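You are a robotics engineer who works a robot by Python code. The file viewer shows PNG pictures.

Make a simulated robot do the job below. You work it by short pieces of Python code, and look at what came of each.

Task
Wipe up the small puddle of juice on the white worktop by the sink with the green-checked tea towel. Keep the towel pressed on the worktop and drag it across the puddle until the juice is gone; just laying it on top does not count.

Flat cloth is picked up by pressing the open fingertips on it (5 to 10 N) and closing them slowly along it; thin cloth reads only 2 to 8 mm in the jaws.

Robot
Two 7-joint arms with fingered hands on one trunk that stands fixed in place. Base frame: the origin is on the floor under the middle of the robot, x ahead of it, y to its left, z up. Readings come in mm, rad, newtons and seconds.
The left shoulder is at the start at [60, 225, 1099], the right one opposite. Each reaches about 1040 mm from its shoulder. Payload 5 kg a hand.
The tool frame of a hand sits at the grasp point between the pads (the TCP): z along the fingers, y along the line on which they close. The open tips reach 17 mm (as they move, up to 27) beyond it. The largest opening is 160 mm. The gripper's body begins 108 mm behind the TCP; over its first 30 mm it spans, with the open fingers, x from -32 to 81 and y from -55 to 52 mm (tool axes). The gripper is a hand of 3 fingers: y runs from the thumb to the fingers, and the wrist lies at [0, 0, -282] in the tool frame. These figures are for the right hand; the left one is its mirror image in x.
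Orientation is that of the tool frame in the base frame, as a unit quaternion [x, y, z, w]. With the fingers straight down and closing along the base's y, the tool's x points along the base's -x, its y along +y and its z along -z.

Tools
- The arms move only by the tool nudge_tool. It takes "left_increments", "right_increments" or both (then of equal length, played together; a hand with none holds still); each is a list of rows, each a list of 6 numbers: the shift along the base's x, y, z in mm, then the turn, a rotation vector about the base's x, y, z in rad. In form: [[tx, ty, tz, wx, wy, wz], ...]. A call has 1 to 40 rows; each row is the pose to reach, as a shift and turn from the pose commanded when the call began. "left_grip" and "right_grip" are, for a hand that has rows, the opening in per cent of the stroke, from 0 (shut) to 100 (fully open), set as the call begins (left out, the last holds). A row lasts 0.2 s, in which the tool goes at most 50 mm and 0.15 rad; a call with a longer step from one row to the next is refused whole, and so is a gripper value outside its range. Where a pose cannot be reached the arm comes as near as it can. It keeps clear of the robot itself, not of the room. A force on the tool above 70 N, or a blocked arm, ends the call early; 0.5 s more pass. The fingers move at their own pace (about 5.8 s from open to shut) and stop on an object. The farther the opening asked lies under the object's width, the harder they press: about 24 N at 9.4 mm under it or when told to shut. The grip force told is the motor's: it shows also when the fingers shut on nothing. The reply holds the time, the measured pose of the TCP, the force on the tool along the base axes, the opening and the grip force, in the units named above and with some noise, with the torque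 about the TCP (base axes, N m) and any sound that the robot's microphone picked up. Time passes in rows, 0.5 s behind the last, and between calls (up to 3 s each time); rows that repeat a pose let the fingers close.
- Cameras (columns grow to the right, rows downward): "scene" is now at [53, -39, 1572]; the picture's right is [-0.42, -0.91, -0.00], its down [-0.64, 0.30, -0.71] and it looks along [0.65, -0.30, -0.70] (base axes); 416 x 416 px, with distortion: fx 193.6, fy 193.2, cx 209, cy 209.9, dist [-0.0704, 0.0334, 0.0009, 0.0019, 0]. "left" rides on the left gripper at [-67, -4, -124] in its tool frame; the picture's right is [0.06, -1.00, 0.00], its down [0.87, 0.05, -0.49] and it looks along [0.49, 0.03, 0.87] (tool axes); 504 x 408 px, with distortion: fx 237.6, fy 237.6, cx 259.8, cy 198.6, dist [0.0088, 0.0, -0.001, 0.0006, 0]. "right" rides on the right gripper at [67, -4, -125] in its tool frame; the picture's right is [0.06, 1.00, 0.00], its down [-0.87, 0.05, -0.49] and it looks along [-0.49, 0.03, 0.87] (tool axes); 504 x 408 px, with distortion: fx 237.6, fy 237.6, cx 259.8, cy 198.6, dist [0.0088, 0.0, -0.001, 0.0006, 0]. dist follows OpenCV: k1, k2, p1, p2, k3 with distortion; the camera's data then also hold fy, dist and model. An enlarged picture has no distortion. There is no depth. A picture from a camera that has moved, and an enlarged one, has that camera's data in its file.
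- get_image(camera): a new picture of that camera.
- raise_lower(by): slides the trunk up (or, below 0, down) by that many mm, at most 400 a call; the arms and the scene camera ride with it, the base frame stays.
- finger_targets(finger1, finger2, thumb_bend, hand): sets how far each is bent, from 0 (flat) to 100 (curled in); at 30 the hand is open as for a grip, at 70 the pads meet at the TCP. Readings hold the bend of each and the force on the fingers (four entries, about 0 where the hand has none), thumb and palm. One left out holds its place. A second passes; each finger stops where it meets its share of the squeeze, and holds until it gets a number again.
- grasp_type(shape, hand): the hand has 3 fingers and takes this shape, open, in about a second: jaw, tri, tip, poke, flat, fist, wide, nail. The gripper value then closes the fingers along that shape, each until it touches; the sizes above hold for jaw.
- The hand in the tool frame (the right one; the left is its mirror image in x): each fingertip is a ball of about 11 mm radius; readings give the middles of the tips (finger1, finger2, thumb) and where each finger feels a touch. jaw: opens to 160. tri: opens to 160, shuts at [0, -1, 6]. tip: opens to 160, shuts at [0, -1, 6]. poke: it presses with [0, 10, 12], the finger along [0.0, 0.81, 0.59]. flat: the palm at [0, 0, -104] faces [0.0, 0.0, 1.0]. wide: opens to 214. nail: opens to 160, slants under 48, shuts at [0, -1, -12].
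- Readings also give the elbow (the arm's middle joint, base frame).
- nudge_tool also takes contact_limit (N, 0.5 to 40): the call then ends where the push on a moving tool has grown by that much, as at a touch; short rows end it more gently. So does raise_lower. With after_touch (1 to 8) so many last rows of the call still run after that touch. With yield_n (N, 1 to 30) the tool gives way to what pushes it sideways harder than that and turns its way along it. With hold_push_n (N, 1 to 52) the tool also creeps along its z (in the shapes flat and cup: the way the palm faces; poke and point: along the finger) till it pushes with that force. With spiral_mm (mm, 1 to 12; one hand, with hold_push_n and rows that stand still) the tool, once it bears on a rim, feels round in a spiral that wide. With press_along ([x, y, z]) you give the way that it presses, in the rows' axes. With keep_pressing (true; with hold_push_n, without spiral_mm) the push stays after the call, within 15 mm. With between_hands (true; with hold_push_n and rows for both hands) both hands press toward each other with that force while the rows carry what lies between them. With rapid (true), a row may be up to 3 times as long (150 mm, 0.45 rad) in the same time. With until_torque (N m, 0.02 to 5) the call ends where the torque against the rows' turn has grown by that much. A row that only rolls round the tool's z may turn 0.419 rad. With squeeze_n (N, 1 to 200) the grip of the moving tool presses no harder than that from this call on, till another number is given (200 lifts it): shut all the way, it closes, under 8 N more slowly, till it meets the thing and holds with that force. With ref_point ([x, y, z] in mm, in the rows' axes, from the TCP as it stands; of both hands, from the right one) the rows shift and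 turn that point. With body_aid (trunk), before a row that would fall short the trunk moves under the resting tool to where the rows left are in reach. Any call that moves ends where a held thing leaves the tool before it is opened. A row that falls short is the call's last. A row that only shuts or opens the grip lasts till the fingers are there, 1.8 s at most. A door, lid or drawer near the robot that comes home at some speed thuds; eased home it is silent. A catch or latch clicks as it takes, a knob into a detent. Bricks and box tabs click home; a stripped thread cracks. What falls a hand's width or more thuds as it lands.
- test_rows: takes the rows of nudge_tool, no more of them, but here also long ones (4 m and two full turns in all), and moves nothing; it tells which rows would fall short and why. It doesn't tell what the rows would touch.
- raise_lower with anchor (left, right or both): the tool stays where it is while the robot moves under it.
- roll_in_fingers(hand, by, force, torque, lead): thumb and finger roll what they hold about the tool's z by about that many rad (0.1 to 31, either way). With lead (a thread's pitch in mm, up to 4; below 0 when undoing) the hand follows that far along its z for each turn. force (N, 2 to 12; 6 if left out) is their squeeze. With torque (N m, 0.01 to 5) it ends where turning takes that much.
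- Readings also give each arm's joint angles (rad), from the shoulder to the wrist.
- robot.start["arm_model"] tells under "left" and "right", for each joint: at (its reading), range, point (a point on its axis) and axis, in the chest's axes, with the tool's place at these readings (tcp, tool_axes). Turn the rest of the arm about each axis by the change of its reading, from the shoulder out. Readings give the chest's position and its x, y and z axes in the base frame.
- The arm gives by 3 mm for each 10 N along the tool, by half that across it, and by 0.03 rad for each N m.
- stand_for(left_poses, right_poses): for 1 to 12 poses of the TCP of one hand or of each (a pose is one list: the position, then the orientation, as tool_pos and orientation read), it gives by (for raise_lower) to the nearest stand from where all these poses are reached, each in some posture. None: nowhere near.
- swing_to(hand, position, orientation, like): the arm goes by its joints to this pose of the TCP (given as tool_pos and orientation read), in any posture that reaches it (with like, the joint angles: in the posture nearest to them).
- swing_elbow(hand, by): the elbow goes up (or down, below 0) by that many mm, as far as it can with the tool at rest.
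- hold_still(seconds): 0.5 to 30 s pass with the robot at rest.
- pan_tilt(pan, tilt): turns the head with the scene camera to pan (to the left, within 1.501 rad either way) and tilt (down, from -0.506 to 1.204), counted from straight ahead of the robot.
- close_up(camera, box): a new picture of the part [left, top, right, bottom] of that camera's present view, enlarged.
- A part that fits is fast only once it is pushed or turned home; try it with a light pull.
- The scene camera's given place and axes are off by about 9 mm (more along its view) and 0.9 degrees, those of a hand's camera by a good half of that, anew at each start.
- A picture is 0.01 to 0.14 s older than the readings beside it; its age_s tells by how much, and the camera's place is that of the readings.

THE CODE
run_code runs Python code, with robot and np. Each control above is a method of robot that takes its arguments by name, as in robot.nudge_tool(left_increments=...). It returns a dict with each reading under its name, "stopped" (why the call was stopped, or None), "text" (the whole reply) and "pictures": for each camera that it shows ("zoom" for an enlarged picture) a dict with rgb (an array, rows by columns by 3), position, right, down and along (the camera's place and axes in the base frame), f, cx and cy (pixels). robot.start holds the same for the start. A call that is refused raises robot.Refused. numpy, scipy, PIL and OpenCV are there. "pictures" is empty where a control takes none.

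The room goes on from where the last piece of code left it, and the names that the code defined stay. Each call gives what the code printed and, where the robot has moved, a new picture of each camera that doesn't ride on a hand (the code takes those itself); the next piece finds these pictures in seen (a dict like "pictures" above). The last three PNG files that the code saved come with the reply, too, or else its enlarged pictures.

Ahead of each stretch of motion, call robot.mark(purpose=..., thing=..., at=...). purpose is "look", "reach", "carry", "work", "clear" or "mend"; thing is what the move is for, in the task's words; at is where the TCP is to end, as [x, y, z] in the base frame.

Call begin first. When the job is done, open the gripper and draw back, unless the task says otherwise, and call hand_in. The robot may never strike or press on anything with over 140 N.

Request:
begin()

```text
The code runs in /workdir/runs/start0.
clock: 0.0
left_tool_pos: [527.6, -56.7, 1166.5]
left_orientation: [0.001, 1.0, -0.001, 0.0]
left_ft_force: [-0.5, 0.1, 0.4]
left_moment: [-0.03, -0.02, 0.01]
left_gripper_width: 159.9
left_grip_force: 0.0
left_shape: jaw
left_bend: [30.0, 30.0, 30.0]
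left_finger forces: [0.0, 0.1, 0.1, 0.0, 0.0, 0.1]
left_fingertips: [[-14.9, 90.7, 5.6], [15.1, 91.2, 5.7], [0.3, -91.6, 4.7]]
left_joint angles: [-0.733, 0.599, -0.075, 1.302, -0.778, 1.766, 1.742]
left_elbow: [256.1, 170.9, 1445.0]
right_tool_pos: [203.1, -305.8, 1179.2]
right_orientation: [0.0, 1.0, 0.002, 0.0]
right_ft_force: [0.4, 0.1, 0.5]
right_moment: [0.01, -0.04, 0.04]
right_gripper_width: 159.9
right_grip_force: 0.2
right_shape: jaw
right_bend: [30.0, 30.0, 30.0]
right_finger forces: [0.0, 0.1, 0.0, 0.1, 0.0, 0.1]
right_fingertips: [[15.4, 90.0, 7.0], [-14.8, 89.8, 7.2], [-0.1, -91.1, 4.6]]
right_joint angles: [0.188, -0.661, 0.22, 2.25, -0.806, 1.862, -2.168]
right_elbow: [-151.1, -294.7, 1433.5]
trunk travel left (down, up): [-487.0, 103.0]
chest position: [0.6, -0.8, 1098.5]
chest axes: [[1.0, 0.0004, 0.0], [-0.0004, 1.0, 0.0001], [0.0, -0.0001, 1.0]]
head pan, tilt: [-0.435, 0.778]
at 0 s; pictures: scene
```

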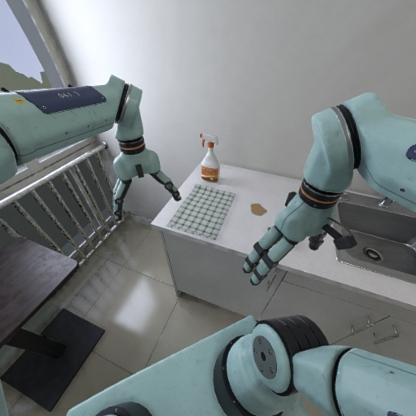

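```python
import json
from PIL import Image
print(robot.start.keys())
s=robot.start['pictures']['scene']
print({k:v for k,v in s.items() if k!='rgb'})
z=robot.close_up(camera='scene',box=[150,120,300,270])
Z=z['pictures']['zoom']; print({k:v for k,v in Z.items() if k!='rgb'}, Z['rgb'].shape)
Image.fromarray(Z['rgb']).save('z.png')
r=robot.get_image(camera='right'); R0=r['pictures']['right']; Image.fromarray(R0['rgb']).save('r.png'); print({k:v for k,v in R0.items() if k!='rgb'})
l=robot.get_image(camera='left'); L0=l['pictures']['left']; Image.fromarray(L0['rgb']).save('l.png'); print({k:v for k,v in L0.items() if k!='rgb'})
print(robot.start['arm_model'])
```

```text
dict_keys(['stopped', 'text', 'clock', 'left_tool_pos', 'left_orientation', 'left_ft_force', 'left_moment', 'left_gripper_width', 'left_grip_force', 'left_shape', 'left_bend', 'left_finger forces', 'left_fingertips', 'left_joint angles', 'left_elbow', 'right_tool_pos', 'right_orientation', 'right_ft_force', 'right_moment', 'right_gripper_width', 'right_grip_force', 'right_shape', 'right_bend', 'right_finger forces', 'right_fingertips', 'right_joint angles', 'right_elbow', 'trunk travel left (down, up)', 'chest position', 'chest axes', 'head pan, tilt', 'pictures', 'arm_model'])
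{'position': array([  53.,  -39., 1572.]), 'right': array([-4.205e-01, -9.073e-01, -1.000e-04]), 'down': array([-0.6376,  0.2955, -0.7115]), 'along': array([ 0.6456, -0.2991, -0.7027]), 'f': 193.6, 'cx': 209.0, 'cy': 209.9, 'fy': 193.2, 'dist': array([-0.0704,  0.0334,  0.0009,  0.0019,  0.    ]), 'model': 'radial', 'age_s': 0.029}
{'position': array([  53.,  -39., 1572.]), 'right': array([-4.205e-01, -9.073e-01, -1.000e-04]), 'down': array([-0.6376,  0.2955, -0.7115]), 'along': array([ 0.6456, -0.2991, -0.7027]), 'f': 524.3, 'cx': 163.7, 'cy': 250.1, 'age_s': 0.029} (416, 416, 3)
{'position': array([ 136.7, -311.3, 1303.5]), 'right': array([-0.0618,  0.9981,  0.0015]), 'down': array([0.8689, 0.0531, 0.4922]), 'along': array([ 0.4911,  0.0318, -0.8705]), 'f': 237.6, 'cx': 259.8, 'cy': 198.6, 'fy': 237.6, 'dist': array([ 0.0088,  0.    , -0.001 ,  0.0006,  0.    ]), 'model': 'radial', 'age_s': 0.031}
{'position': array([ 596.3,  -61.9, 1291.7]), 'right': array([-6.140e-02, -9.981e-01,  7.000e-04]), 'down': array([-0.8686,  0.0537,  0.4926]), 'along': array([-0.4917,  0.0296, -0.8702]), 'f': 237.6, 'cx': 259.8, 'cy': 198.6, 'fy': 237.6, 'dist': array([ 0.0088,  0.    , -0.001 ,  0.0006,  0.    ]), 'model': 'radial', 'age_s': 0.018}
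{'left': {'at': [-0.73356, 0.59882, -0.07505, 1.30219, -0.77842, 1.76558, 1.74149], 'range': [[-2.25147, 2.25147], [-1.46608, 2.05949], [-2.56563, 2.56563], [0.03491, 2.56563], [-2.86234, 2.86234], [-2.86234, 2.86234], [-3.00197, 3.00197]], 'point': [[60.0, 166.3, -160.4], [60.0, 224.9, 0.1], [110.4, 216.3, 109.2], [253.9, 170.7, 349.8], [347.5, 100.9, 375.6], [527.6, -56.2, 350.4], [527.6, -56.2, 280.4]], 'axis': [[0.0, 0.343, 0.9394], [0.6695, 0.6978, -0.2548], [-0.4187, 0.0712, -0.9053], [0.6216, 0.7492, -0.2286], [-0.7494, 0.6538, 0.1049], [0.1471, 0.8534, 0.5001], [-0.0001, 0.0001, 1.0]], 'slides': [False, False, False, False, False, False, False], 'tcp': [527.6, -56.2, 68.6], 'tool_axes': [[-1.0, 0.0001, -0.0001], [0.0001, 1.0, -0.0001], [0.0001, -0.0001, -1.0]]}, 'right': {'at': [0.18832, -0.66165, 0.22009, 2.25043, -0.80652, 1.86262, -2.16822], 'range': [[-2.25147, 2.25147], [-1.46608, 2.05949], [-2.56563, 2.56563], [0.03491, 2.56563], [-2.86234, 2.86234], [-2.86234, 2.86234], [-3.00197, 3.00197]], 'point': [[60.0, -166.2, -160.3], [60.0, -224.7, 0.1], [-12.8, -244.3, 94.2], [-151.5, -295.4, 336.5], [-37.2, -304.5, 370.7], [202.9, -306.0, 362.6], [202.9, -305.9, 292.6]], 'axis': [[0.0, 0.3428, -0.9394], [0.1872, 0.9228, 0.3368], [-0.6036, -0.1624, 0.7806], [0.0135, 0.9768, 0.2137], [0.9994, -0.0065, -0.0337], [0.4883, 0.7159, -0.4991], [0.0007, 0.0011, -1.0]], 'slides': [False, False, False, False, False, False, False], 'tcp': [203.1, -305.7, 80.8], 'tool_axes': [[-1.0, 0.0011, -0.0007], [0.0011, 1.0, 0.0011], [0.0007, 0.0011, -1.0]]}}
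at 0 s; pictures: z.png, r.png, l.png
```

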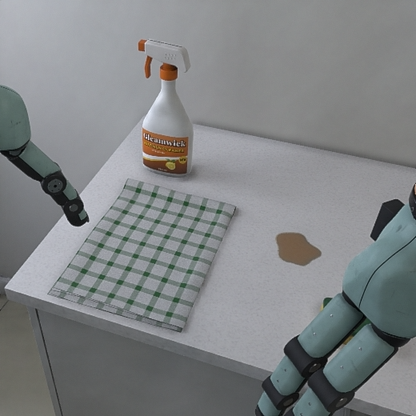

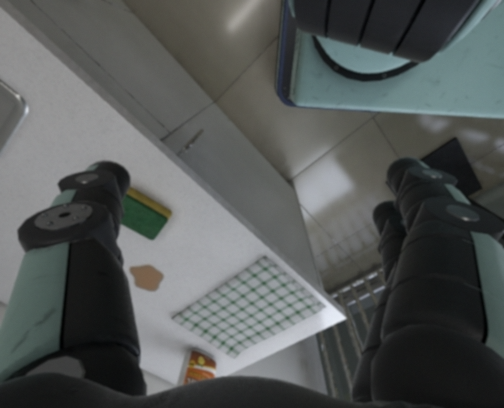

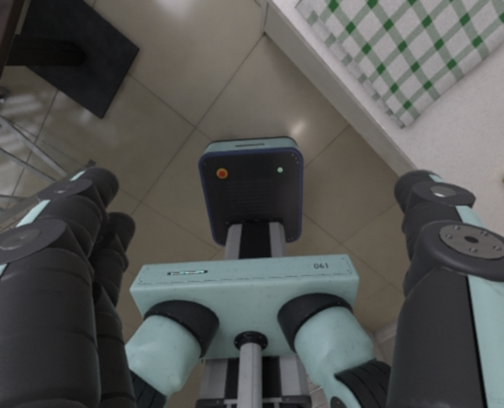

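```python
import cv2
def zoom(cam,box,name,scale=2):
    z=robot.close_up(camera=cam,box=box)['pictures']['zoom']
    im=Image.fromarray(z['rgb']); im=im.resize((im.width*scale,im.height*scale),Image.LANCZOS); im.save(name)
    print(name,z['rgb'].shape,{k:v for k,v in z.items() if k!='rgb'})
    return z
ZS=zoom('scene',[160,170,280,270],'zs.png')
ZR=zoom('right',[110,180,360,382],'zr.png')
ZL=zoom('left',[250,0,504,205],'zl.png')
```

```text
zs.png (416, 416, 3) {'position': array([  53.,  -39., 1572.]), 'right': array([-4.205e-01, -9.073e-01, -1.000e-04]), 'down': array([-0.6376,  0.2955, -0.7115]), 'along': array([ 0.6456, -0.2991, -0.7027]), 'f': 663.2, 'cx': 169.8, 'cy': 172.7, 'age_s': 0.029}
zr.png (408, 504, 3) {'position': array([ 136.7, -311.3, 1303.5]), 'right': array([-0.0618,  0.9981,  0.0015]), 'down': array([0.8689, 0.0531, 0.4922]), 'along': array([ 0.4911,  0.0318, -0.8705]), 'f': 480.2, 'cx': 302.0, 'cy': 38.0, 'age_s': 0.031}
zl.png (408, 504, 3) {'position': array([ 596.3,  -61.9, 1291.7]), 'right': array([-6.140e-02, -9.981e-01,  7.000e-04]), 'down': array([-0.8686,  0.0537,  0.4926]), 'along': array([-0.4917,  0.0296, -0.8702]), 'f': 476.4, 'cx': 19.5, 'cy': 394.9, 'age_s': 0.018}
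at 0 s; pictures: zs.png, zr.png, zl.png
```

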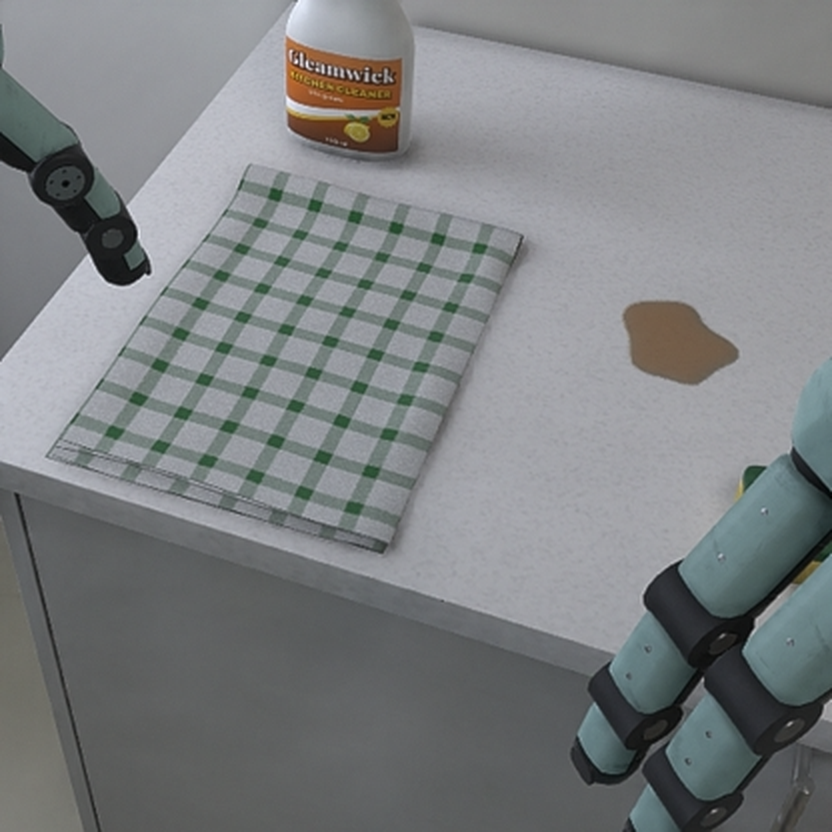

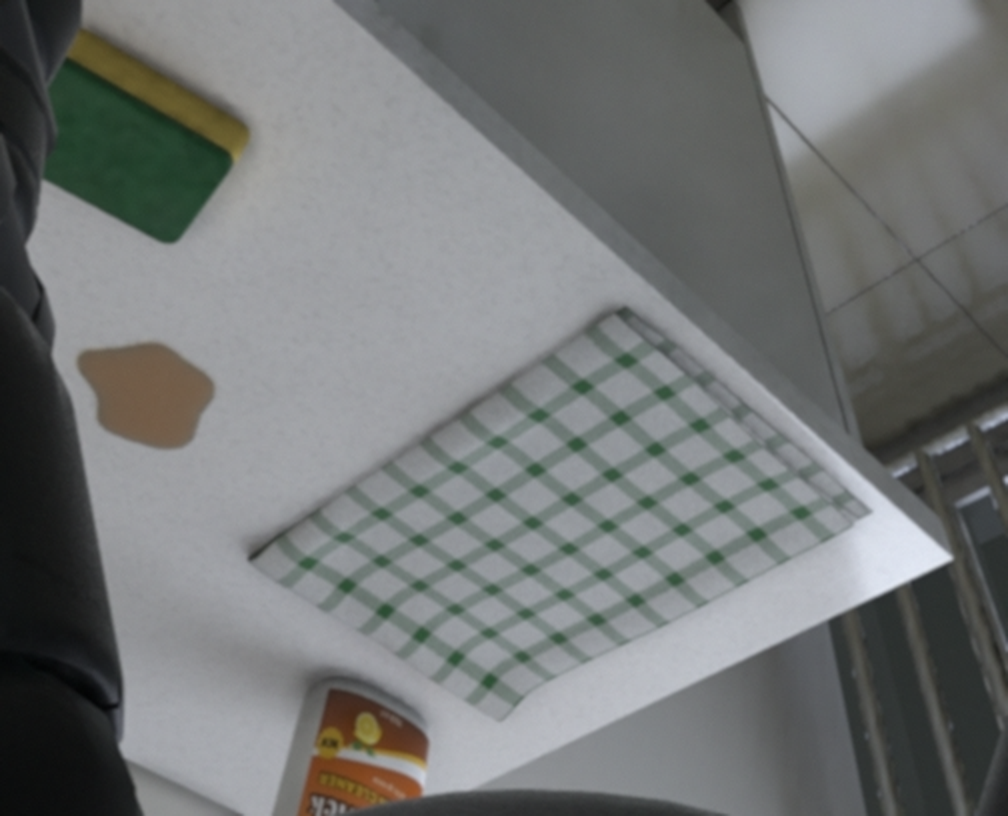

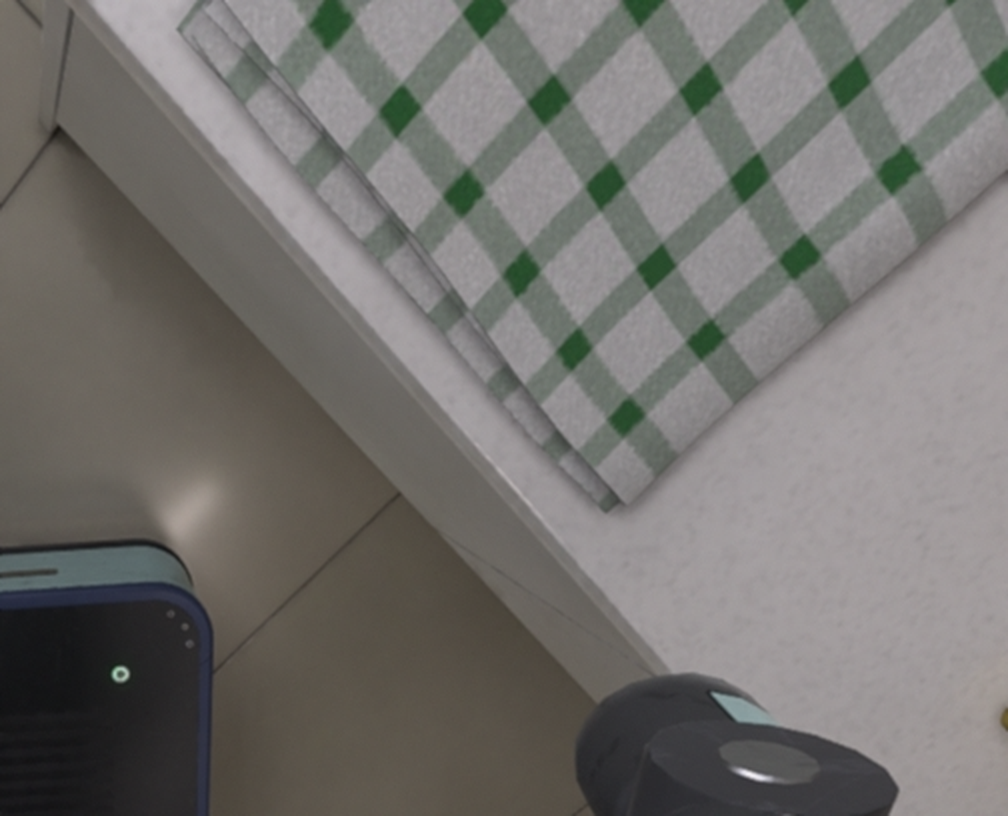

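```python
np.set_printoptions(precision=1,suppress=True)
def ray(P,u,v,scale=2):
    u=(u+0.5)/scale-0.5; v=(v+0.5)/scale-0.5
    if 'dist' in P:
        K=np.array([[P['f'],0,P['cx']],[0,P.get('fy',P['f']),P['cy']],[0,0,1]])
        x,y=cv2.undistortPoints(np.array([[[u,v]]],float),K,P['dist'])[0,0]
    else:
        x=(u-P['cx'])/P['f']; y=(v-P['cy'])/P['f']
    d=P['along']+x*P['right']+y*P['down']; return P['position'],d/np.linalg.norm(d)
def tri(rays):
    A=np.zeros((3,3));b=np.zeros(3)
    for o,d in rays:
        M=np.eye(3)-np.outer(d,d);A+=M;b+=M@o
    p=np.linalg.solve(A,b)
    return p,[round(float(np.linalg.norm(np.cross(p-o,d))),1) for o,d in rays]
def onz(P,u,v,z,scale=2):
    o,d=ray(P,u,v,scale); return o+d*(z-o[2])/d[2]
def proj(P,p,scale=1):
    q=np.array(p)-P['position']; x=q@P['right']/(q@P['along']); y=q@P['down']/(q@P['along'])
    if 'dist' in P:
        k1,k2,p1,p2,k3=P['dist']; r2=x*x+y*y; f=1+k1*r2+k2*r2*r2
        x,y=x*f+2*p1*x*y+p2*(r2+2*x*x), y*f+p1*(r2+2*y*y)+2*p2*x*y
    return np.array([(P['cx']+P['f']*x+.5)*scale-.5,(P['cy']+P.get('fy',P['f'])*y+.5)*scale-.5])
print('near right',tri([ray(ZS,385,552),ray(ZR,626,307),ray(ZL,608,513)]))
print('near left',tri([ray(ZS,47,456),ray(ZR,872,514),ray(ZL,178,30)]))
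print('far right',tri([ray(ZS,523,236),ray(ZR,250,559)]))
print('far left',tri([ray(ZS,248,165),ray(ZR,502,720)]))
print('check nr',tri([ray(ZS,355,508),ray(ZR,627,360),ray(ZL,626,416)]))
print('check nl',tri([ray(ZS,115,433),ray(ZR,801,513),ray(ZL,330,20)]))
print('puddle tip',tri([ray(ZS,739,353),ray(ZR,79,356)]))
print('puddle c',tri([ray(ZS,676,342),ray(ZR,149,393)]))
```

```text
near right (array([ 492.5, -275.4,  912.8]), [8.3, 5.2, 3.7])
near left (array([ 654.1, -108. ,  912.5]), [7.2, 6.3, 1.4])
far right (array([ 692.5, -489.5,  934.2]), [5.2, 5.2])
far left (array([ 858. , -334. ,  937.4]), [5.6, 5.6])
check nr (array([ 528.8, -272.2,  915.8]), [8.0, 5.0, 3.6])
check nl (array([ 652.6, -154.2,  915.2]), [7.3, 5.7, 2.1])
puddle tip (array([ 513.8, -550.7,  945.8]), [5.0, 5.0])
puddle c (array([ 546.4, -524.1,  938.5]), [5.2, 5.2])
at 0 s; pictures: none, as the robot has not moved
```

```python
from scipy.optimize import least_squares
from scipy.spatial.transform import Rotation as Rot
obs=[ # S, R, L, dz
 dict(S=(385,552),R=(626,307),L=(608,513),dz=0),
 dict(S=(47,456),R=(872,514),L=(178,30),dz=0),
 dict(S=(523,236),R=(250,559),dz=5),
 dict(S=(248,165),R=(502,720),dz=5),
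 dict(S=(355,508),R=(627,360),L=(626,416),dz=6),
 dict(S=(304,493),R=(665,393),L=(573,349),dz=6),
 dict(S=(256,477),R=(701,425),L=(521,273),dz=6),
 dict(S=(208,461),R=(736,456),L=(463,193),dz=6),
 dict(S=(161,446),R=(769,485),L=(400,110),dz=6),
 dict(S=(115,433),R=(801,513),L=(330,20),dz=6),
 dict(S=(372,471),R=(583,387),L=(706,340),dz=6),
 dict(S=(389,433),R=(540,415),L=(799,257),dz=6),
 dict(S=(406,398),R=(498,442),L=(899,169),dz=6),
 dict(S=(480,248),R=(306,564),dz=6),
 dict(S=(275,194),R=(489,682),dz=6),
 dict(S=(739,353),R=(79,356),dz=0),
]
cams={'S':ZS,'R':ZR,'L':ZL}
def corr(P,e):
    Q=dict(P); M=np.array([P['right'],P['down'],P['along']]).T
    Q['position']=P['position']+M@e[:3]
    M2=M@Rot.from_rotvec(e[3:]).as_matrix()
    Q['right'],Q['down'],Q['along']=M2.T
    return Q
sig={'S':np.array([5,5,9,.009,.009,.009]),'R':np.array([3,3,5,.005,.005,.005]),'L':np.array([3,3,5,.005,.005,.005])}
def res(x):
    r=[];C={}
    for i,k in enumerate('SRL'):
        e=x[6*i:6*i+6]; r+=list(e); C[k]=corr(cams[k],e*sig[k])
    z=x[18]
    for j,o in enumerate(obs):
        p=[x[19+3*j],x[20+3*j],z+o['dz']+x[21+3*j]]
        r.append(x[21+3*j]/1.5)
        for k in 'SRL':
            if k in o: r+=list((proj(C[k],p,2)-o[k])/1.5)
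    return np.array(r)
x0=np.zeros(19+3*len(obs));x0[18]=910
for j,o in enumerate(obs): x0[19+3*j:21+3*j]=onz(ZS,*o['S'],910)[:2]
sol=least_squares(res,x0);x=sol.x
print(sol.cost,x[:19]); cov=np.linalg.inv(sol.jac.T@sol.jac);print('sd z',cov[18,18]**.5)
print(x[19:].reshape(-1,3))
E={k:x[6*i:6*i+6]*sig[k] for i,k in enumerate('SRL')}
CS,CR,CL=[corr(cams[k],E[k]) for k in 'SRL']
zt=x[18]
print('puddle',[onz(CS,*p,zt) for p in [(624,312),(650,301),(692,305),(739,353),(697,384),(632,364),(676,342)]])
print('puddleR',[onz(CR,*p,zt) for p in [(79,356),(155,343),(214,387),(185,446),(103,423)]])
print('sponge',[onz(CR,*p,zt+h) for p,h in [((250,130),0),((85,30),0),((233,158),30),((172,243),30),((45,180),30)]])
print('bottle',[onz(CS,*p,zt) for p in [(290,140),(345,160),(405,158)]],[onz(CR,*p,zt) for p in [(325,680),(425,715)]])
print('edge',[onz(CS,*p,zt) for p in [(0,460),(600,650),(0,358),(285,15),(430,27),(830,107)]],[onz(CR,*p,zt) for p in [(335,0),(952,560),(480,785)]])
```

```text
18.59002423135458 [  1.3   0.1   0.6   1.2  -0.8  -1.1   0.6   0.2  -1.1   2.   -0.2  -0.
  -0.2  -0.6   0.4   0.3  -0.8   0.5 910.4]
sd z 4.587444842947472
[[ 494.5 -275.9    1.8]
 [ 655.  -108.     1.8]
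 [ 721.8 -503.3   -0.2]
 [ 893.5 -339.9    2.1]
 [ 530.6 -272.5   -0.5]
 [ 554.8 -248.4   -0.5]
 [ 580.  -225.6   -0.7]
 [ 605.  -202.    -0.4]
 [ 629.2 -178.4   -0.2]
 [ 653.6 -154.3   -0.6]
 [ 554.4 -295.6   -1.4]
 [ 578.7 -319.7   -1. ]
 [ 602.4 -343.9   -0.6]
 [ 722.7 -466.6   -0.3]
 [ 848.8 -348.1    0.1]
 [ 551.  -580.7    0.4]]
puddle [array([ 620.9, -530.8,  910.4]), array([ 623.2, -554.9,  910.4]), array([ 606.9, -580.7,  910.4]), array([ 551.1, -581.7,  910.4]), array([ 537.7, -536.4,  910.4]), array([ 572.7, -506.2,  910.4]), array([ 578.8, -547.3,  910.4])]
puddleR [array([ 551.7, -580.6,  910.4]), array([ 539.1, -536.2,  910.4]), array([ 571.7, -507.9,  910.4]), array([ 622.5, -532. ,  910.4]), array([ 605.5, -577.4,  910.4])]
sponge [array([ 394.3, -466.9,  910.4]), array([ 344.1, -536.5,  910.4]), array([ 390.5, -464.6,  940.4]), array([ 442. , -500.2,  940.4]), array([ 408.2, -553.4,  940.4])]
bottle [array([ 919.9, -390.5,  910.4]), array([ 874.8, -421.3,  910.4]), array([ 856.9, -468.2,  910.4])] [array([ 865.2, -467.4,  910.4]), array([ 906.8, -396.4,  910.4])]
edge [array([666. , -79.2, 910.4]), array([ 382. , -359.7,  910.4]), array([ 759.9, -102.1,  910.4]), array([1111.7, -465.2,  910.4]), array([1035.3, -582.4,  910.4]), array([ 772.7, -841.9,  910.4])] [array([ 321.8, -420.3,  910.4]), array([701.7, -46. , 910.4]), array([1005.5, -355.4,  910.4])]
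at 0 s; pictures: none, as the robot has not moved
```

```python
O=np.array([702.,-46.]);U=np.array([-0.713,-0.701]);V=np.array([0.701,-0.713])
def B(u,v): return O+u*U+v*V
def UV(p): d=np.array(p)[:2]-O; return np.array([d@U,d@V])
def ortho(P,z,u0=-50,u1=850,v0=-50,v1=650,s=1.0):
    uu,vv=np.meshgrid(np.arange(u0,u1,1/s),np.arange(v1,v0,-1/s))
    W=np.dstack([O[0]+uu*U[0]+vv*V[0],O[1]+uu*U[1]+vv*V[1],np.full(uu.shape,z)])
    m=proj(P,W.reshape(-1,3)).reshape(2,*uu.shape).astype(np.float32)
    m[:,((W-P['position'])@P['along'])<=1]=-10
    return cv2.remap(P['rgb'],m[0],m[1],cv2.INTER_CUBIC)
ZW=robot.close_up(camera='scene',box=[140,130,360,310])['pictures']['zoom']
top=ortho(corr(ZW,E['S']),zt); topR=ortho(corr(R0,E['R']),zt)
tow=np.array([[309,18.5],[306,340],[69.5,344],[77,11]]); p0=np.array([250.,215.]); pc=UV([579,-547])
def rot2(a): return np.array([[np.cos(a),-np.sin(a)],[np.sin(a),np.cos(a)]])
phi=np.radians(-38); ax=rot2(phi)@[0,1]; lat=rot2(phi)@[1,0]
def px(p): p=np.array(p); return np.round(np.stack([p[...,0]+50,650-p[...,1]],-1)).astype(np.int32)
for im in (top,topR):
    cv2.polylines(im,[px(tow)],True,(255,0,0),1)
    for a in(-65,65):
        for b in (-32,32):
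            c=pc+a*ax+b*lat
            cv2.polylines(im,[px((tow-p0)@rot2(phi).T+c)],True,(0,0,255),1); cv2.circle(im,tuple(map(int,px(c))),3,(0,0,255),-1)
    cv2.circle(im,tuple(map(int,px(p0))),4,(255,0,0),-1)
Image.fromarray(top).save('top.png');Image.fromarray(topR).save('topr.png')
zz=zoom('left',[285,0,425,135],'zl.png')
cur=np.array(robot.start['right_tool_pos'])
yaw0=np.radians(44.5)
rows=[[*(np.r_[B(*p0),975]-cur),0,0,yaw0],[*(np.r_[B(*p0),935]-cur),0,0,yaw0]]+[[*(np.r_[B(*(pc+a*ax+b*lat)),935]-cur),0,0,yaw0+phi] for a,b in[(-65,-32),(65,-32),(65,32),(-65,32)]]
print(pc,robot.test_rows(right_increments=[list(map(float,r)) for r in rows])['text'])
```

```text
zl.png (408, 504, 3) {'position': array([ 596.3,  -61.9, 1291.7]), 'right': array([-0.1, -1. ,  0. ]), 'down': array([-0.9,  0.1,  0.5]), 'along': array([-0.5,  0. , -0.9]), 'f': 724.9, 'cx': -36.5, 'cy': 600.6, 'age_s': 0.018}
[438.9 271. ] every row is in reach
right fingertips at the last pose, as now bent (base frame): [[516.0, -399.0, 928.0], [546.0, -395.0, 928.0], [551.0, -578.0, 930.0]]
at 0 s; pictures: scene, top.png, topr.png, zl.png
```

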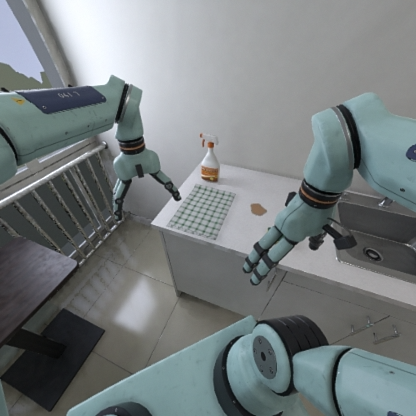

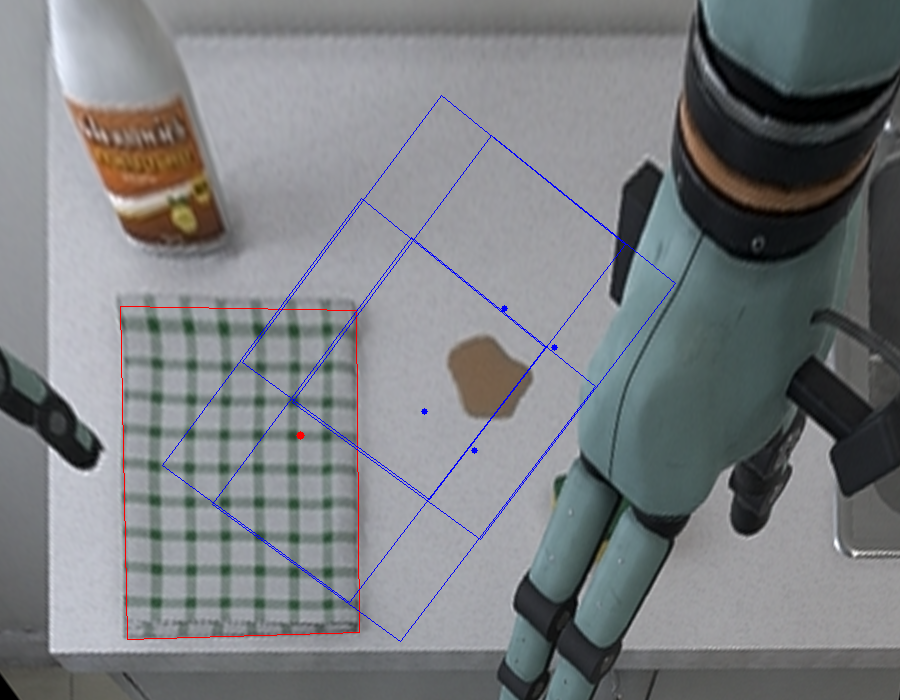

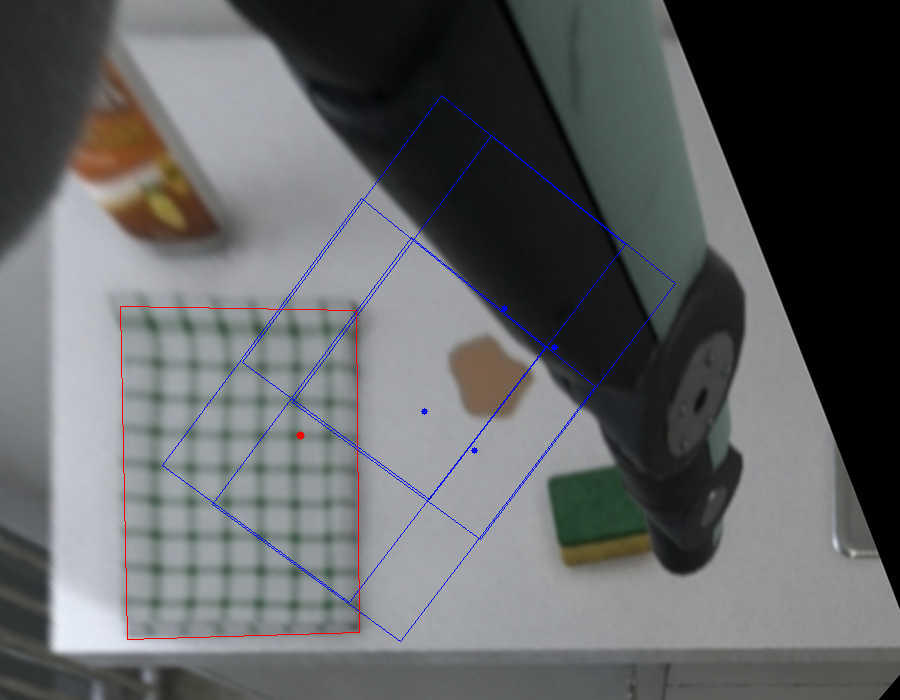

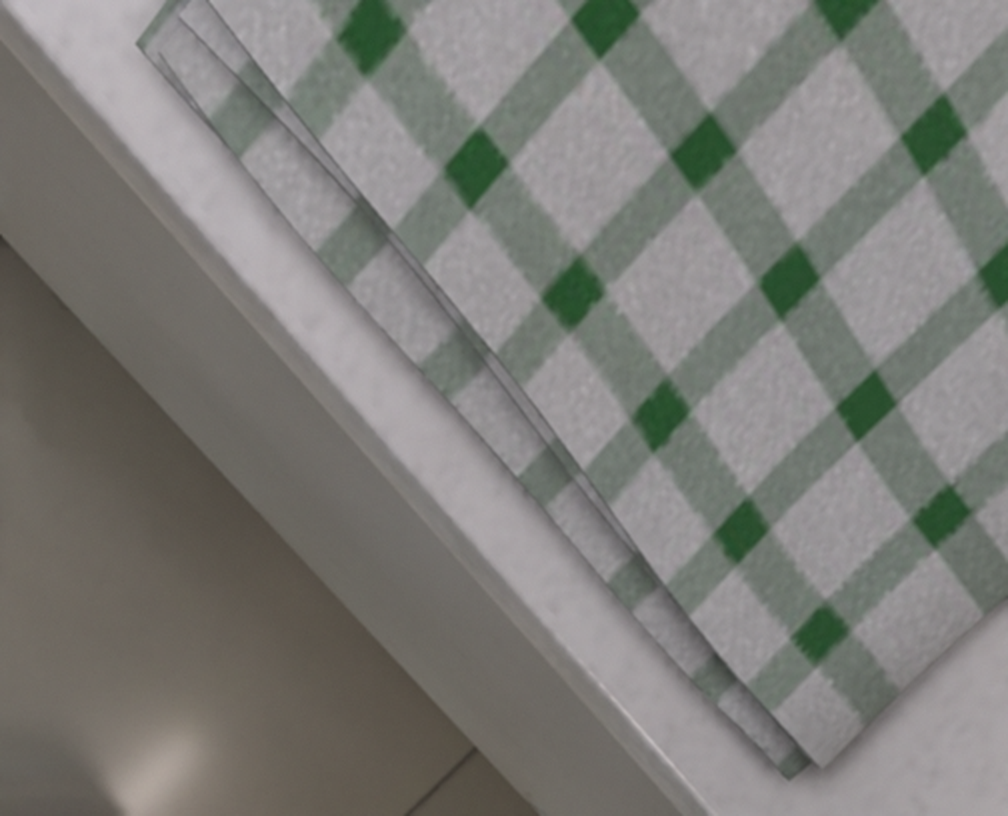

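```python
p0=np.array([244.,225.])
def L(rows): return [list(map(float,r)) for r in rows]
def show(r):
    print('stopped',r['stopped'])
    for k in r:
        if k.startswith('right_') or k in('clock','chest position') or 'sound' in k: print(k,r[k])
goal=np.r_[B(*p0),968.]
robot.mark(purpose='reach',thing='green-checked tea towel',at=[float(goal[0]),float(goal[1]),940.])
N=22; t=np.arange(1,N+1)/N; s_=t*t*(3-2*t); sz=(t**1.4)**2*(3-2*t**1.4)
d=goal-cur
rows=[[d[0]*a,d[1]*a,d[2]*b,0,0,yaw0*a] for a,b in zip(s_,sz)]
r=robot.nudge_tool(right_increments=L(rows),right_grip=25)
show(r)
R1=robot.get_image(camera='right')['pictures']['right']; Image.fromarray(R1['rgb']).resize((1008,816),Image.LANCZOS).save('r.png')
z1=zoom('scene',[150,130,330,290],'zs.png')
```

```text
stopped None
clock 4.8
right_tool_pos [687.0, -377.8, 967.5]
right_orientation [-0.377, 0.926, 0.0, 0.0]
right_ft_force [-1.1, 0.0, -1.7]
right_moment [0.0, 0.02, -0.02]
right_gripper_width 40.1
right_grip_force 0.0
right_shape jaw
right_bend [60.0, 60.0, 60.0]
right_finger forces [0.1, 0.1, 0.0, 0.1, 0.1, 0.0]
right_fingertips [[15.0, 30.0, 7.2], [-15.1, 30.2, 6.0], [0.5, -32.2, 4.9]]
right_joint angles [0.213, 0.703, 0.12, 1.232, -0.866, 1.424, -2.707]
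right_elbow [345.8, -374.8, 1341.2]
chest position [0.1, -0.8, 1098.5]
zs.png (416, 416, 3) {'position': array([  52.6,  -39.1, 1572. ]), 'right': array([-0.4, -0.9,  0. ]), 'down': array([-0.6,  0.3, -0.7]), 'along': array([ 0.6, -0.3, -0.7]), 'f': 436.5, 'cx': 135.7, 'cy': 208.1, 'age_s': 0.045}
at 5 s; pictures: scene, r.png, zs.png
```

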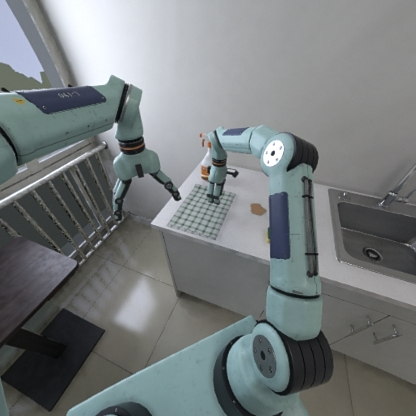

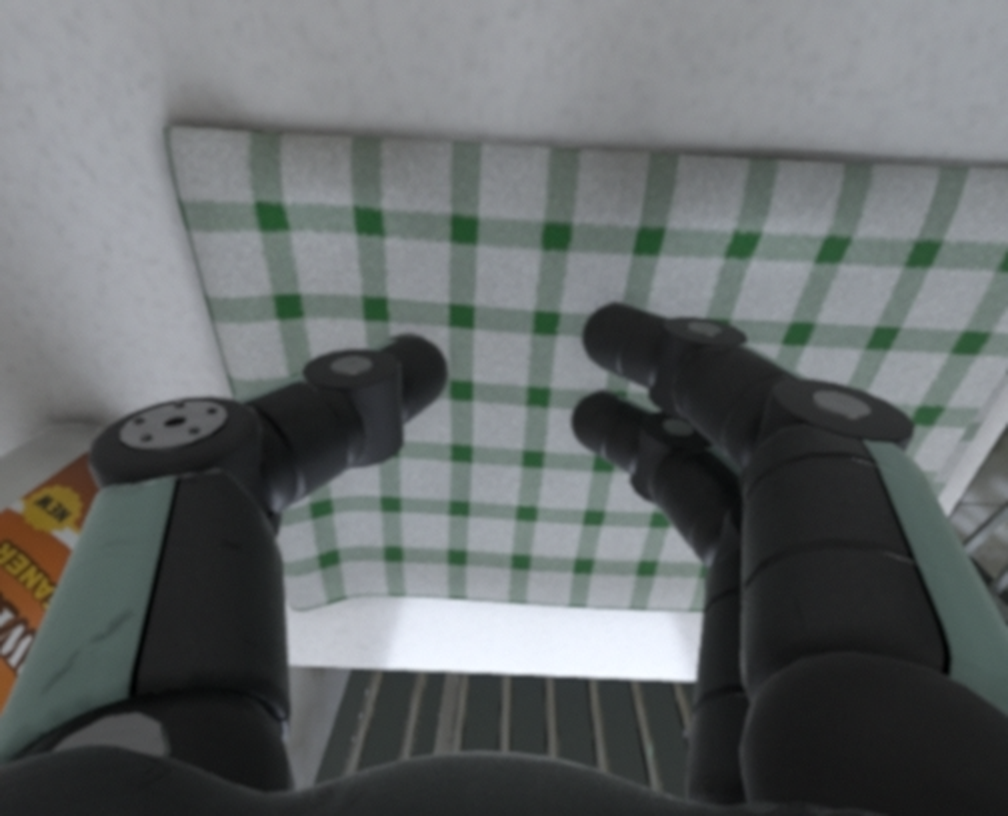

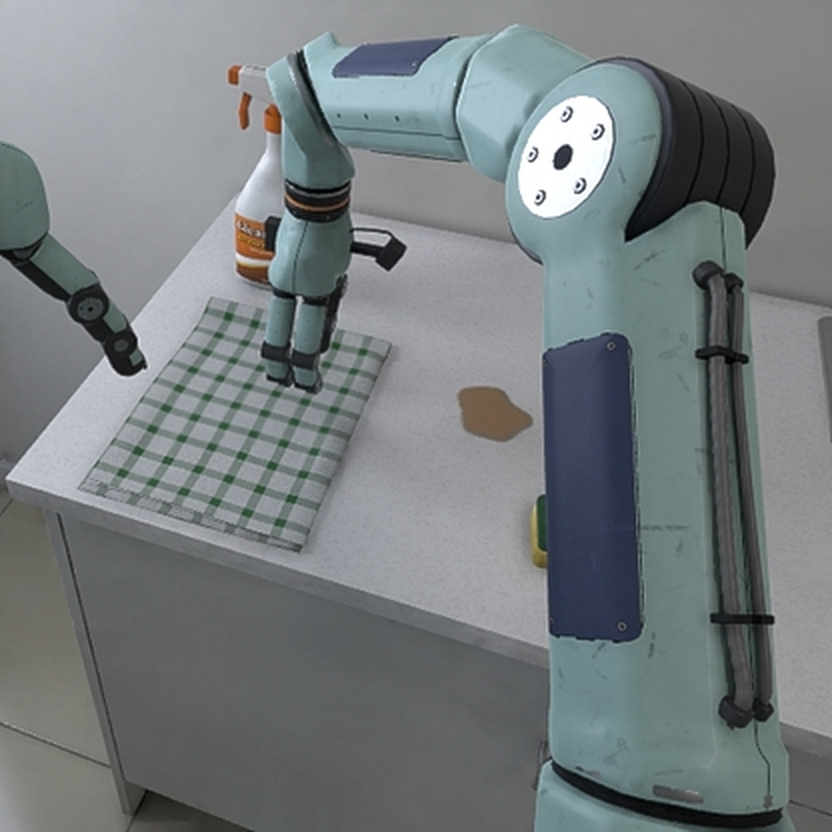

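```python
C1=corr(R1,E['R'])
print(tri([ray(C1,271,216),ray(CS,480,248),ray(CR,306,564)]), tri([ray(C1,331,558),ray(CS,275,194),ray(CR,489,682)]))
robot.mark(purpose='reach',thing='green-checked tea towel',at=[float(goal[0]),float(goal[1]),933.])
r=robot.nudge_tool(right_increments=L([[0,0,-4*i,0,0,0] for i in range(1,14)]),contact_limit=4)
show(r)
```

```text
(array([ 723.4, -467.7,  915.2]), [1.7, 1.3, 0.7]) (array([ 849.7, -348.6,  914.9]), [1.7, 0.4, 1.3])
stopped stopped in row 11 (right hand): the force on the tool changed by as much as was asked; the commanded pose now lies on the row's line, as far along as the tool got
clock 7.5
right_tool_pos [686.5, -378.2, 931.9]
right_orientation [-0.377, 0.926, 0.0, 0.001]
right_ft_force [0.2, -0.7, 0.4]
right_moment [0.0, 0.01, -0.04]
right_gripper_width 40.4
right_grip_force 0.0
right_shape jaw
right_bend [60.0, 60.0, 60.0]
right_finger forces [0.0, 0.0, 0.0, 0.1, 0.0, 0.0]
right_fingertips [[14.8, 30.4, 5.2], [-15.6, 30.2, 6.1], [0.5, -32.2, 4.9]]
right_joint angles [0.234, 0.735, 0.122, 1.269, -0.852, 1.335, -2.662]
right_elbow [352.4, -379.8, 1329.9]
chest position [0.7, -1.5, 1098.4]
at 8 s; pictures: scene
```

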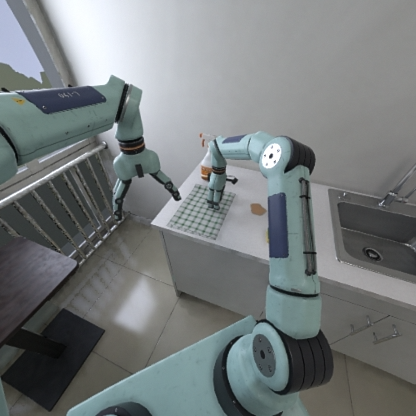

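```python
phi=np.radians(-40); ax=rot2(phi)@[0,1]; lat=rot2(phi)@[1,0]
tow=np.array([[310,18.5],[307,346],[67,354],[77,11]])
bott=np.array([[80,410],[95,396],[165,398],[182,415],[182,460],[80,460]]); spon=np.array([[503,143],[515,82],[620,102],[608,165]])
def polyd(A,Bp):
    f=lambda P,Q:min(-cv2.pointPolygonTest(P.astype(np.float32),(float(q[0]),float(q[1])),True) for q in Q)
    return min(f(A,Bp),f(Bp,A))
def clear(path):
    T=[(tow-p0)@rot2(a).T+[u,v] for u,v,a in path]
    return min(polyd(t,bott) for t in T),min(polyd(t,spon) for t in T),min(t[:,1].min() for t in T),max(t[:,1].max() for t in T)
def rows_of(path,start):
    return L([[*(B(u,v)-B(*start[:2])),0,0,0,a-start[2]] for u,v,a in path])
sm=lambda t:np.clip(t,0,1)**2*(3-2*np.clip(t,0,1))
A1=pc-60*ax-30*lat
N=16;t=np.arange(1,N+1)/N
path=[[*p0,0]]*4+[[p0[0]+(A1[0]-p0[0])*sm(a),p0[1]+(A1[1]-p0[1])*sm((a-.4)/.6),np.radians(-28)*sm((a-.45)/.55)] for a in t]
c=clear(path);print(c)
assert c[0]>22 and c[1]>22
robot.mark(purpose='work',thing='drag the tea towel to the puddle of juice',at=[*map(float,B(*A1)),929.])
r=robot.nudge_tool(right_increments=rows_of(path,[*p0,0]),hold_push_n=9)
state=path[-1]
show(r); print(UV(r['right_tool_pos']),state)
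R2=robot.get_image(camera='right')['pictures']['right']; Image.fromarray(R2['rgb']).resize((1008,816),Image.LANCZOS).save('r.png')
z1=zoom('scene',[150,130,330,290],'zs.png')
```

```text
(20.42102026356917, 94.11232825294734, np.float64(11.0), np.float64(441.3076677953618))
Traceback (most recent call last):
  File "code8", line 18, in <module>
    assert c[0]>22 and c[1]>22
           ^^^^^^^^^^^^^^^^^^^
AssertionError
at 8 s; pictures: none, as the robot has not moved
```

```python
path=[[*p0,0]]*4+[[p0[0]+(A1[0]-p0[0])*sm(a),p0[1]+(A1[1]-p0[1])*sm((a-.55)/.45),np.radians(-26)*sm((a-.5)/.5)] for a in t]
c=clear(path);print(c)
assert c[0]>22 and c[1]>22
robot.mark(purpose='work',thing='drag the tea towel to the puddle of juice',at=[*map(float,B(*A1)),929.])
r=robot.nudge_tool(right_increments=rows_of(path,[*p0,0]),hold_push_n=9)
state=path[-1]
show(r); print(UV(r['right_tool_pos']),state)
R2=robot.get_image(camera='right')['pictures']['right']; Image.fromarray(R2['rgb']).resize((1008,816),Image.LANCZOS).save('r.png')
z1=zoom('scene',[150,130,330,290],'zs.png')
```

```text
(28.564433824980973, 92.90215993231489, np.float64(11.0), np.float64(437.8470866577168))
stopped None
clock 11.9
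right_tool_pos [605.7, -482.9, 930.8]
right_orientation [-0.16, 0.987, 0.004, 0.001]
right_ft_force [0.6, 3.4, 9.0]
right_moment [0.12, 0.01, 0.03]
right_gripper_width 40.5
right_grip_force 0.1
right_shape jaw
right_bend [60.0, 60.0, 60.0]
right_finger forces [0.1, 0.0, 0.0, 0.0, 0.0, 0.1]
right_fingertips [[15.7, 31.0, 7.4], [-15.0, 31.4, 5.8], [0.5, -32.2, 4.9]]
right_joint angles [0.389, 0.569, 0.045, 1.459, -0.738, 1.208, -2.382]
right_elbow [290.2, -421.3, 1366.9]
chest position [0.4, -1.0, 1098.5]
[374.9 244. ] [np.float64(377.3514101252383), np.float64(244.3109617034575), np.float64(-0.4537856055185257)]
zs.png (416, 416, 3) {'position': array([  51.8,  -38.3, 1572.1]), 'right': array([-0.4, -0.9,  0. ]), 'down': array([-0.6,  0.3, -0.7]), 'along': array([ 0.6, -0.3, -0.7]), 'f': 436.5, 'cx': 135.7, 'cy': 208.1, 'age_s': 0.045}
at 12 s; pictures: scene, r.png, zs.png
```

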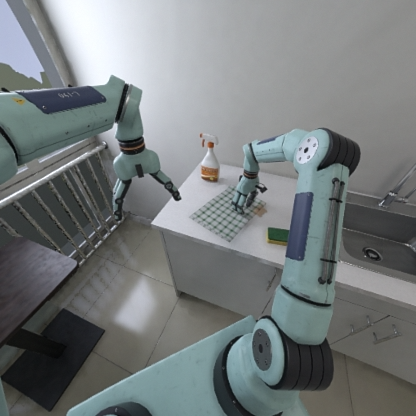

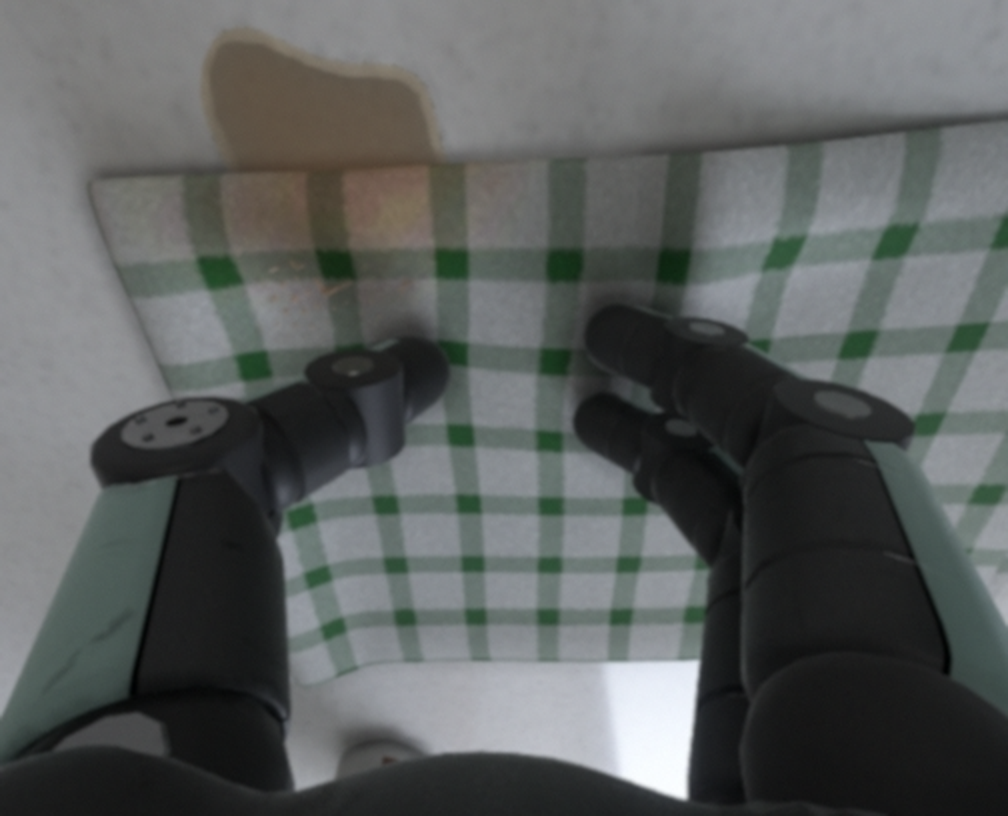

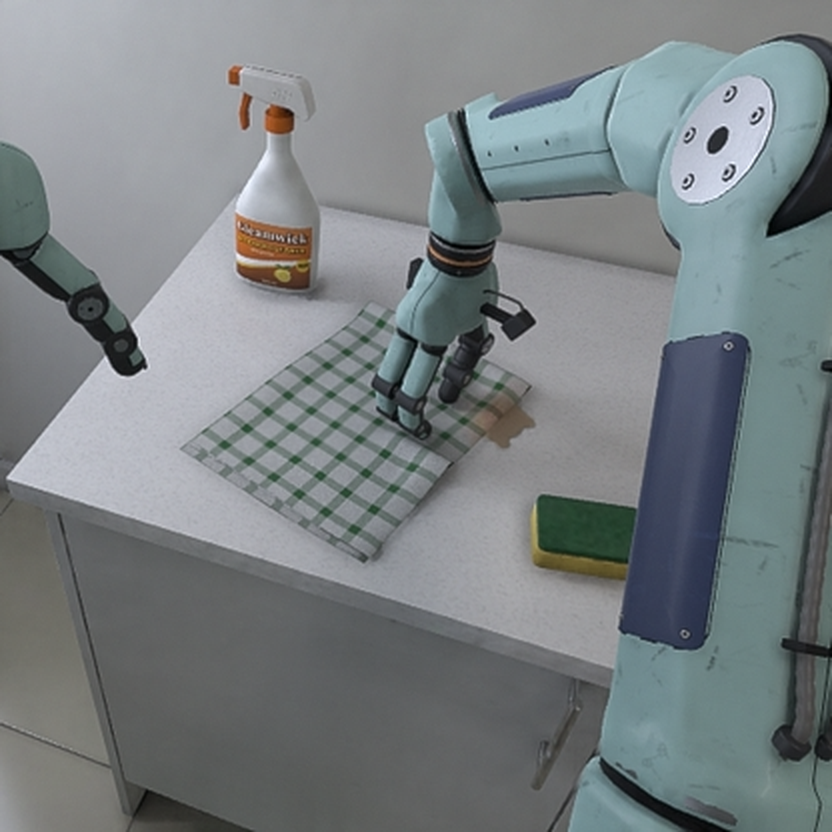

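```python
c1=corr(z1,E['S'])
out=np.array([UV(onz(c1,*p,zt+3)) for p in [(368,561),(448,468),(533,386),(371,303),(181,449)]]);print(out)
print([UV(onz(c1,*p,zt+h)) for p,h in [((538,495),30),((533,566),0),((636,507),30),((240,283),0),((316,290),0)]])
loc=(out-state[:2])@rot2(state[2])
print(loc)
def clear(path):
    T=[loc@rot2(a).T+[u,v] for u,v,a in path]
    return min(polyd(t,bott) for t in T),min(polyd(t,spon) for t in T),min(t[:,1].min() for t in T),max(t[:,1].max() for t in T)
# three strokes, out-back-out, stepping across the puddle
def strokes(ends,lats,n=10):
    P=[]
    for i in range(len(ends)-1):
        for k in range(1,n+1):
            f=k/n; a=ends[i]+(ends[i+1]-ends[i])*(1-np.cos(np.pi*f))/2
            b=lats[0]+sum((lats[j+1]-lats[j])*sm((i+f-(j+1)+.22)/.44) for j in range(len(lats)-1))
            P.append(pc+a*ax+b*lat)
    return P
P=strokes([-60,60,-60,60,-50],[-30,-10,10,30])
path=[[*p,state[2]+(np.radians(-44)-state[2])*sm((i+1)/10)] for i,p in enumerate(P)]
for k in range(4): print(clear(path[10*k:10*k+10]))
```

```text
[[370.5  30.3]
 [412.7 171.7]
 [473.1 329.2]
 [259.7 411.6]
 [148.3  96.9]]
[array([502.1, 142.8]), array([513.4,  82.6]), array([589.9, 161.3]), array([ 89.4, 395.1]), array([185.5, 416.5])]
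[[  87.7 -195.3]
 [  63.6  -49.7]
 [  48.8  118.3]
 [-179.1   98.8]
 [-141.2 -232.9]]
(76.21151906623788, 85.07840176873319, np.float64(32.65989445898941), np.float64(526.5766814619028))
(112.75871785387478, 72.39419696054196, np.float64(23.635381598516688), np.float64(518.9521285435067))
(128.598330970362, 45.25465138698177, np.float64(21.804146731459298), np.float64(501.4022399364377))
(152.53635609594104, 36.4034013694102, np.float64(12.012197739110292), np.float64(493.42808857464))
at 12 s; pictures: none, as the robot has not moved
```

```python
seg=path[:30]
robot.mark(purpose='work',thing='wipe the puddle of juice with the tea towel',at=[*map(float,B(*seg[-1][:2])),930.])
r=robot.nudge_tool(right_increments=rows_of(seg,state),hold_push_n=10)
state=seg[-1]
show(r); print(UV(r['right_tool_pos']),state)
R3=robot.get_image(camera='right')['pictures']['right']; Image.fromarray(R3['rgb']).resize((1008,816),Image.LANCZOS).save('r.png')
z1=zoom('scene',[150,130,330,290],'zs.png')
```

```text
stopped None
clock 18.6
right_tool_pos [566.9, -606.1, 930.5]
right_orientation [-0.004, 1.0, 0.004, 0.003]
right_ft_force [2.9, 3.4, 9.8]
right_moment [0.18, -0.05, -0.06]
right_gripper_width 37.9
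right_grip_force 0.8
right_shape jaw
right_bend [60.0, 60.0, 62.0]
right_finger forces [0.0, 0.0, 0.1, 0.0, 0.0, 0.0]
right_fingertips [[14.7, 32.6, 5.7], [-14.6, 29.8, 6.2], [0.0, -26.1, 4.2]]
right_joint angles [0.555, 0.578, -0.019, 1.321, -0.661, 1.257, -2.37]
right_elbow [275.0, -456.9, 1347.6]
chest position [0.5, 0.4, 1098.3]
[489.  304.6] [np.float64(492.78814544357186), np.float64(304.0969143934079), np.float64(-0.767944870877505)]
zs.png (416, 416, 3) {'position': array([  52.1,  -38. , 1572.1]), 'right': array([-0.4, -0.9,  0. ]), 'down': array([-0.6,  0.3, -0.7]), 'along': array([ 0.6, -0.3, -0.7]), 'f': 436.5, 'cx': 135.7, 'cy': 208.1, 'age_s': 0.037}
at 19 s; pictures: scene, r.png, zs.png
```

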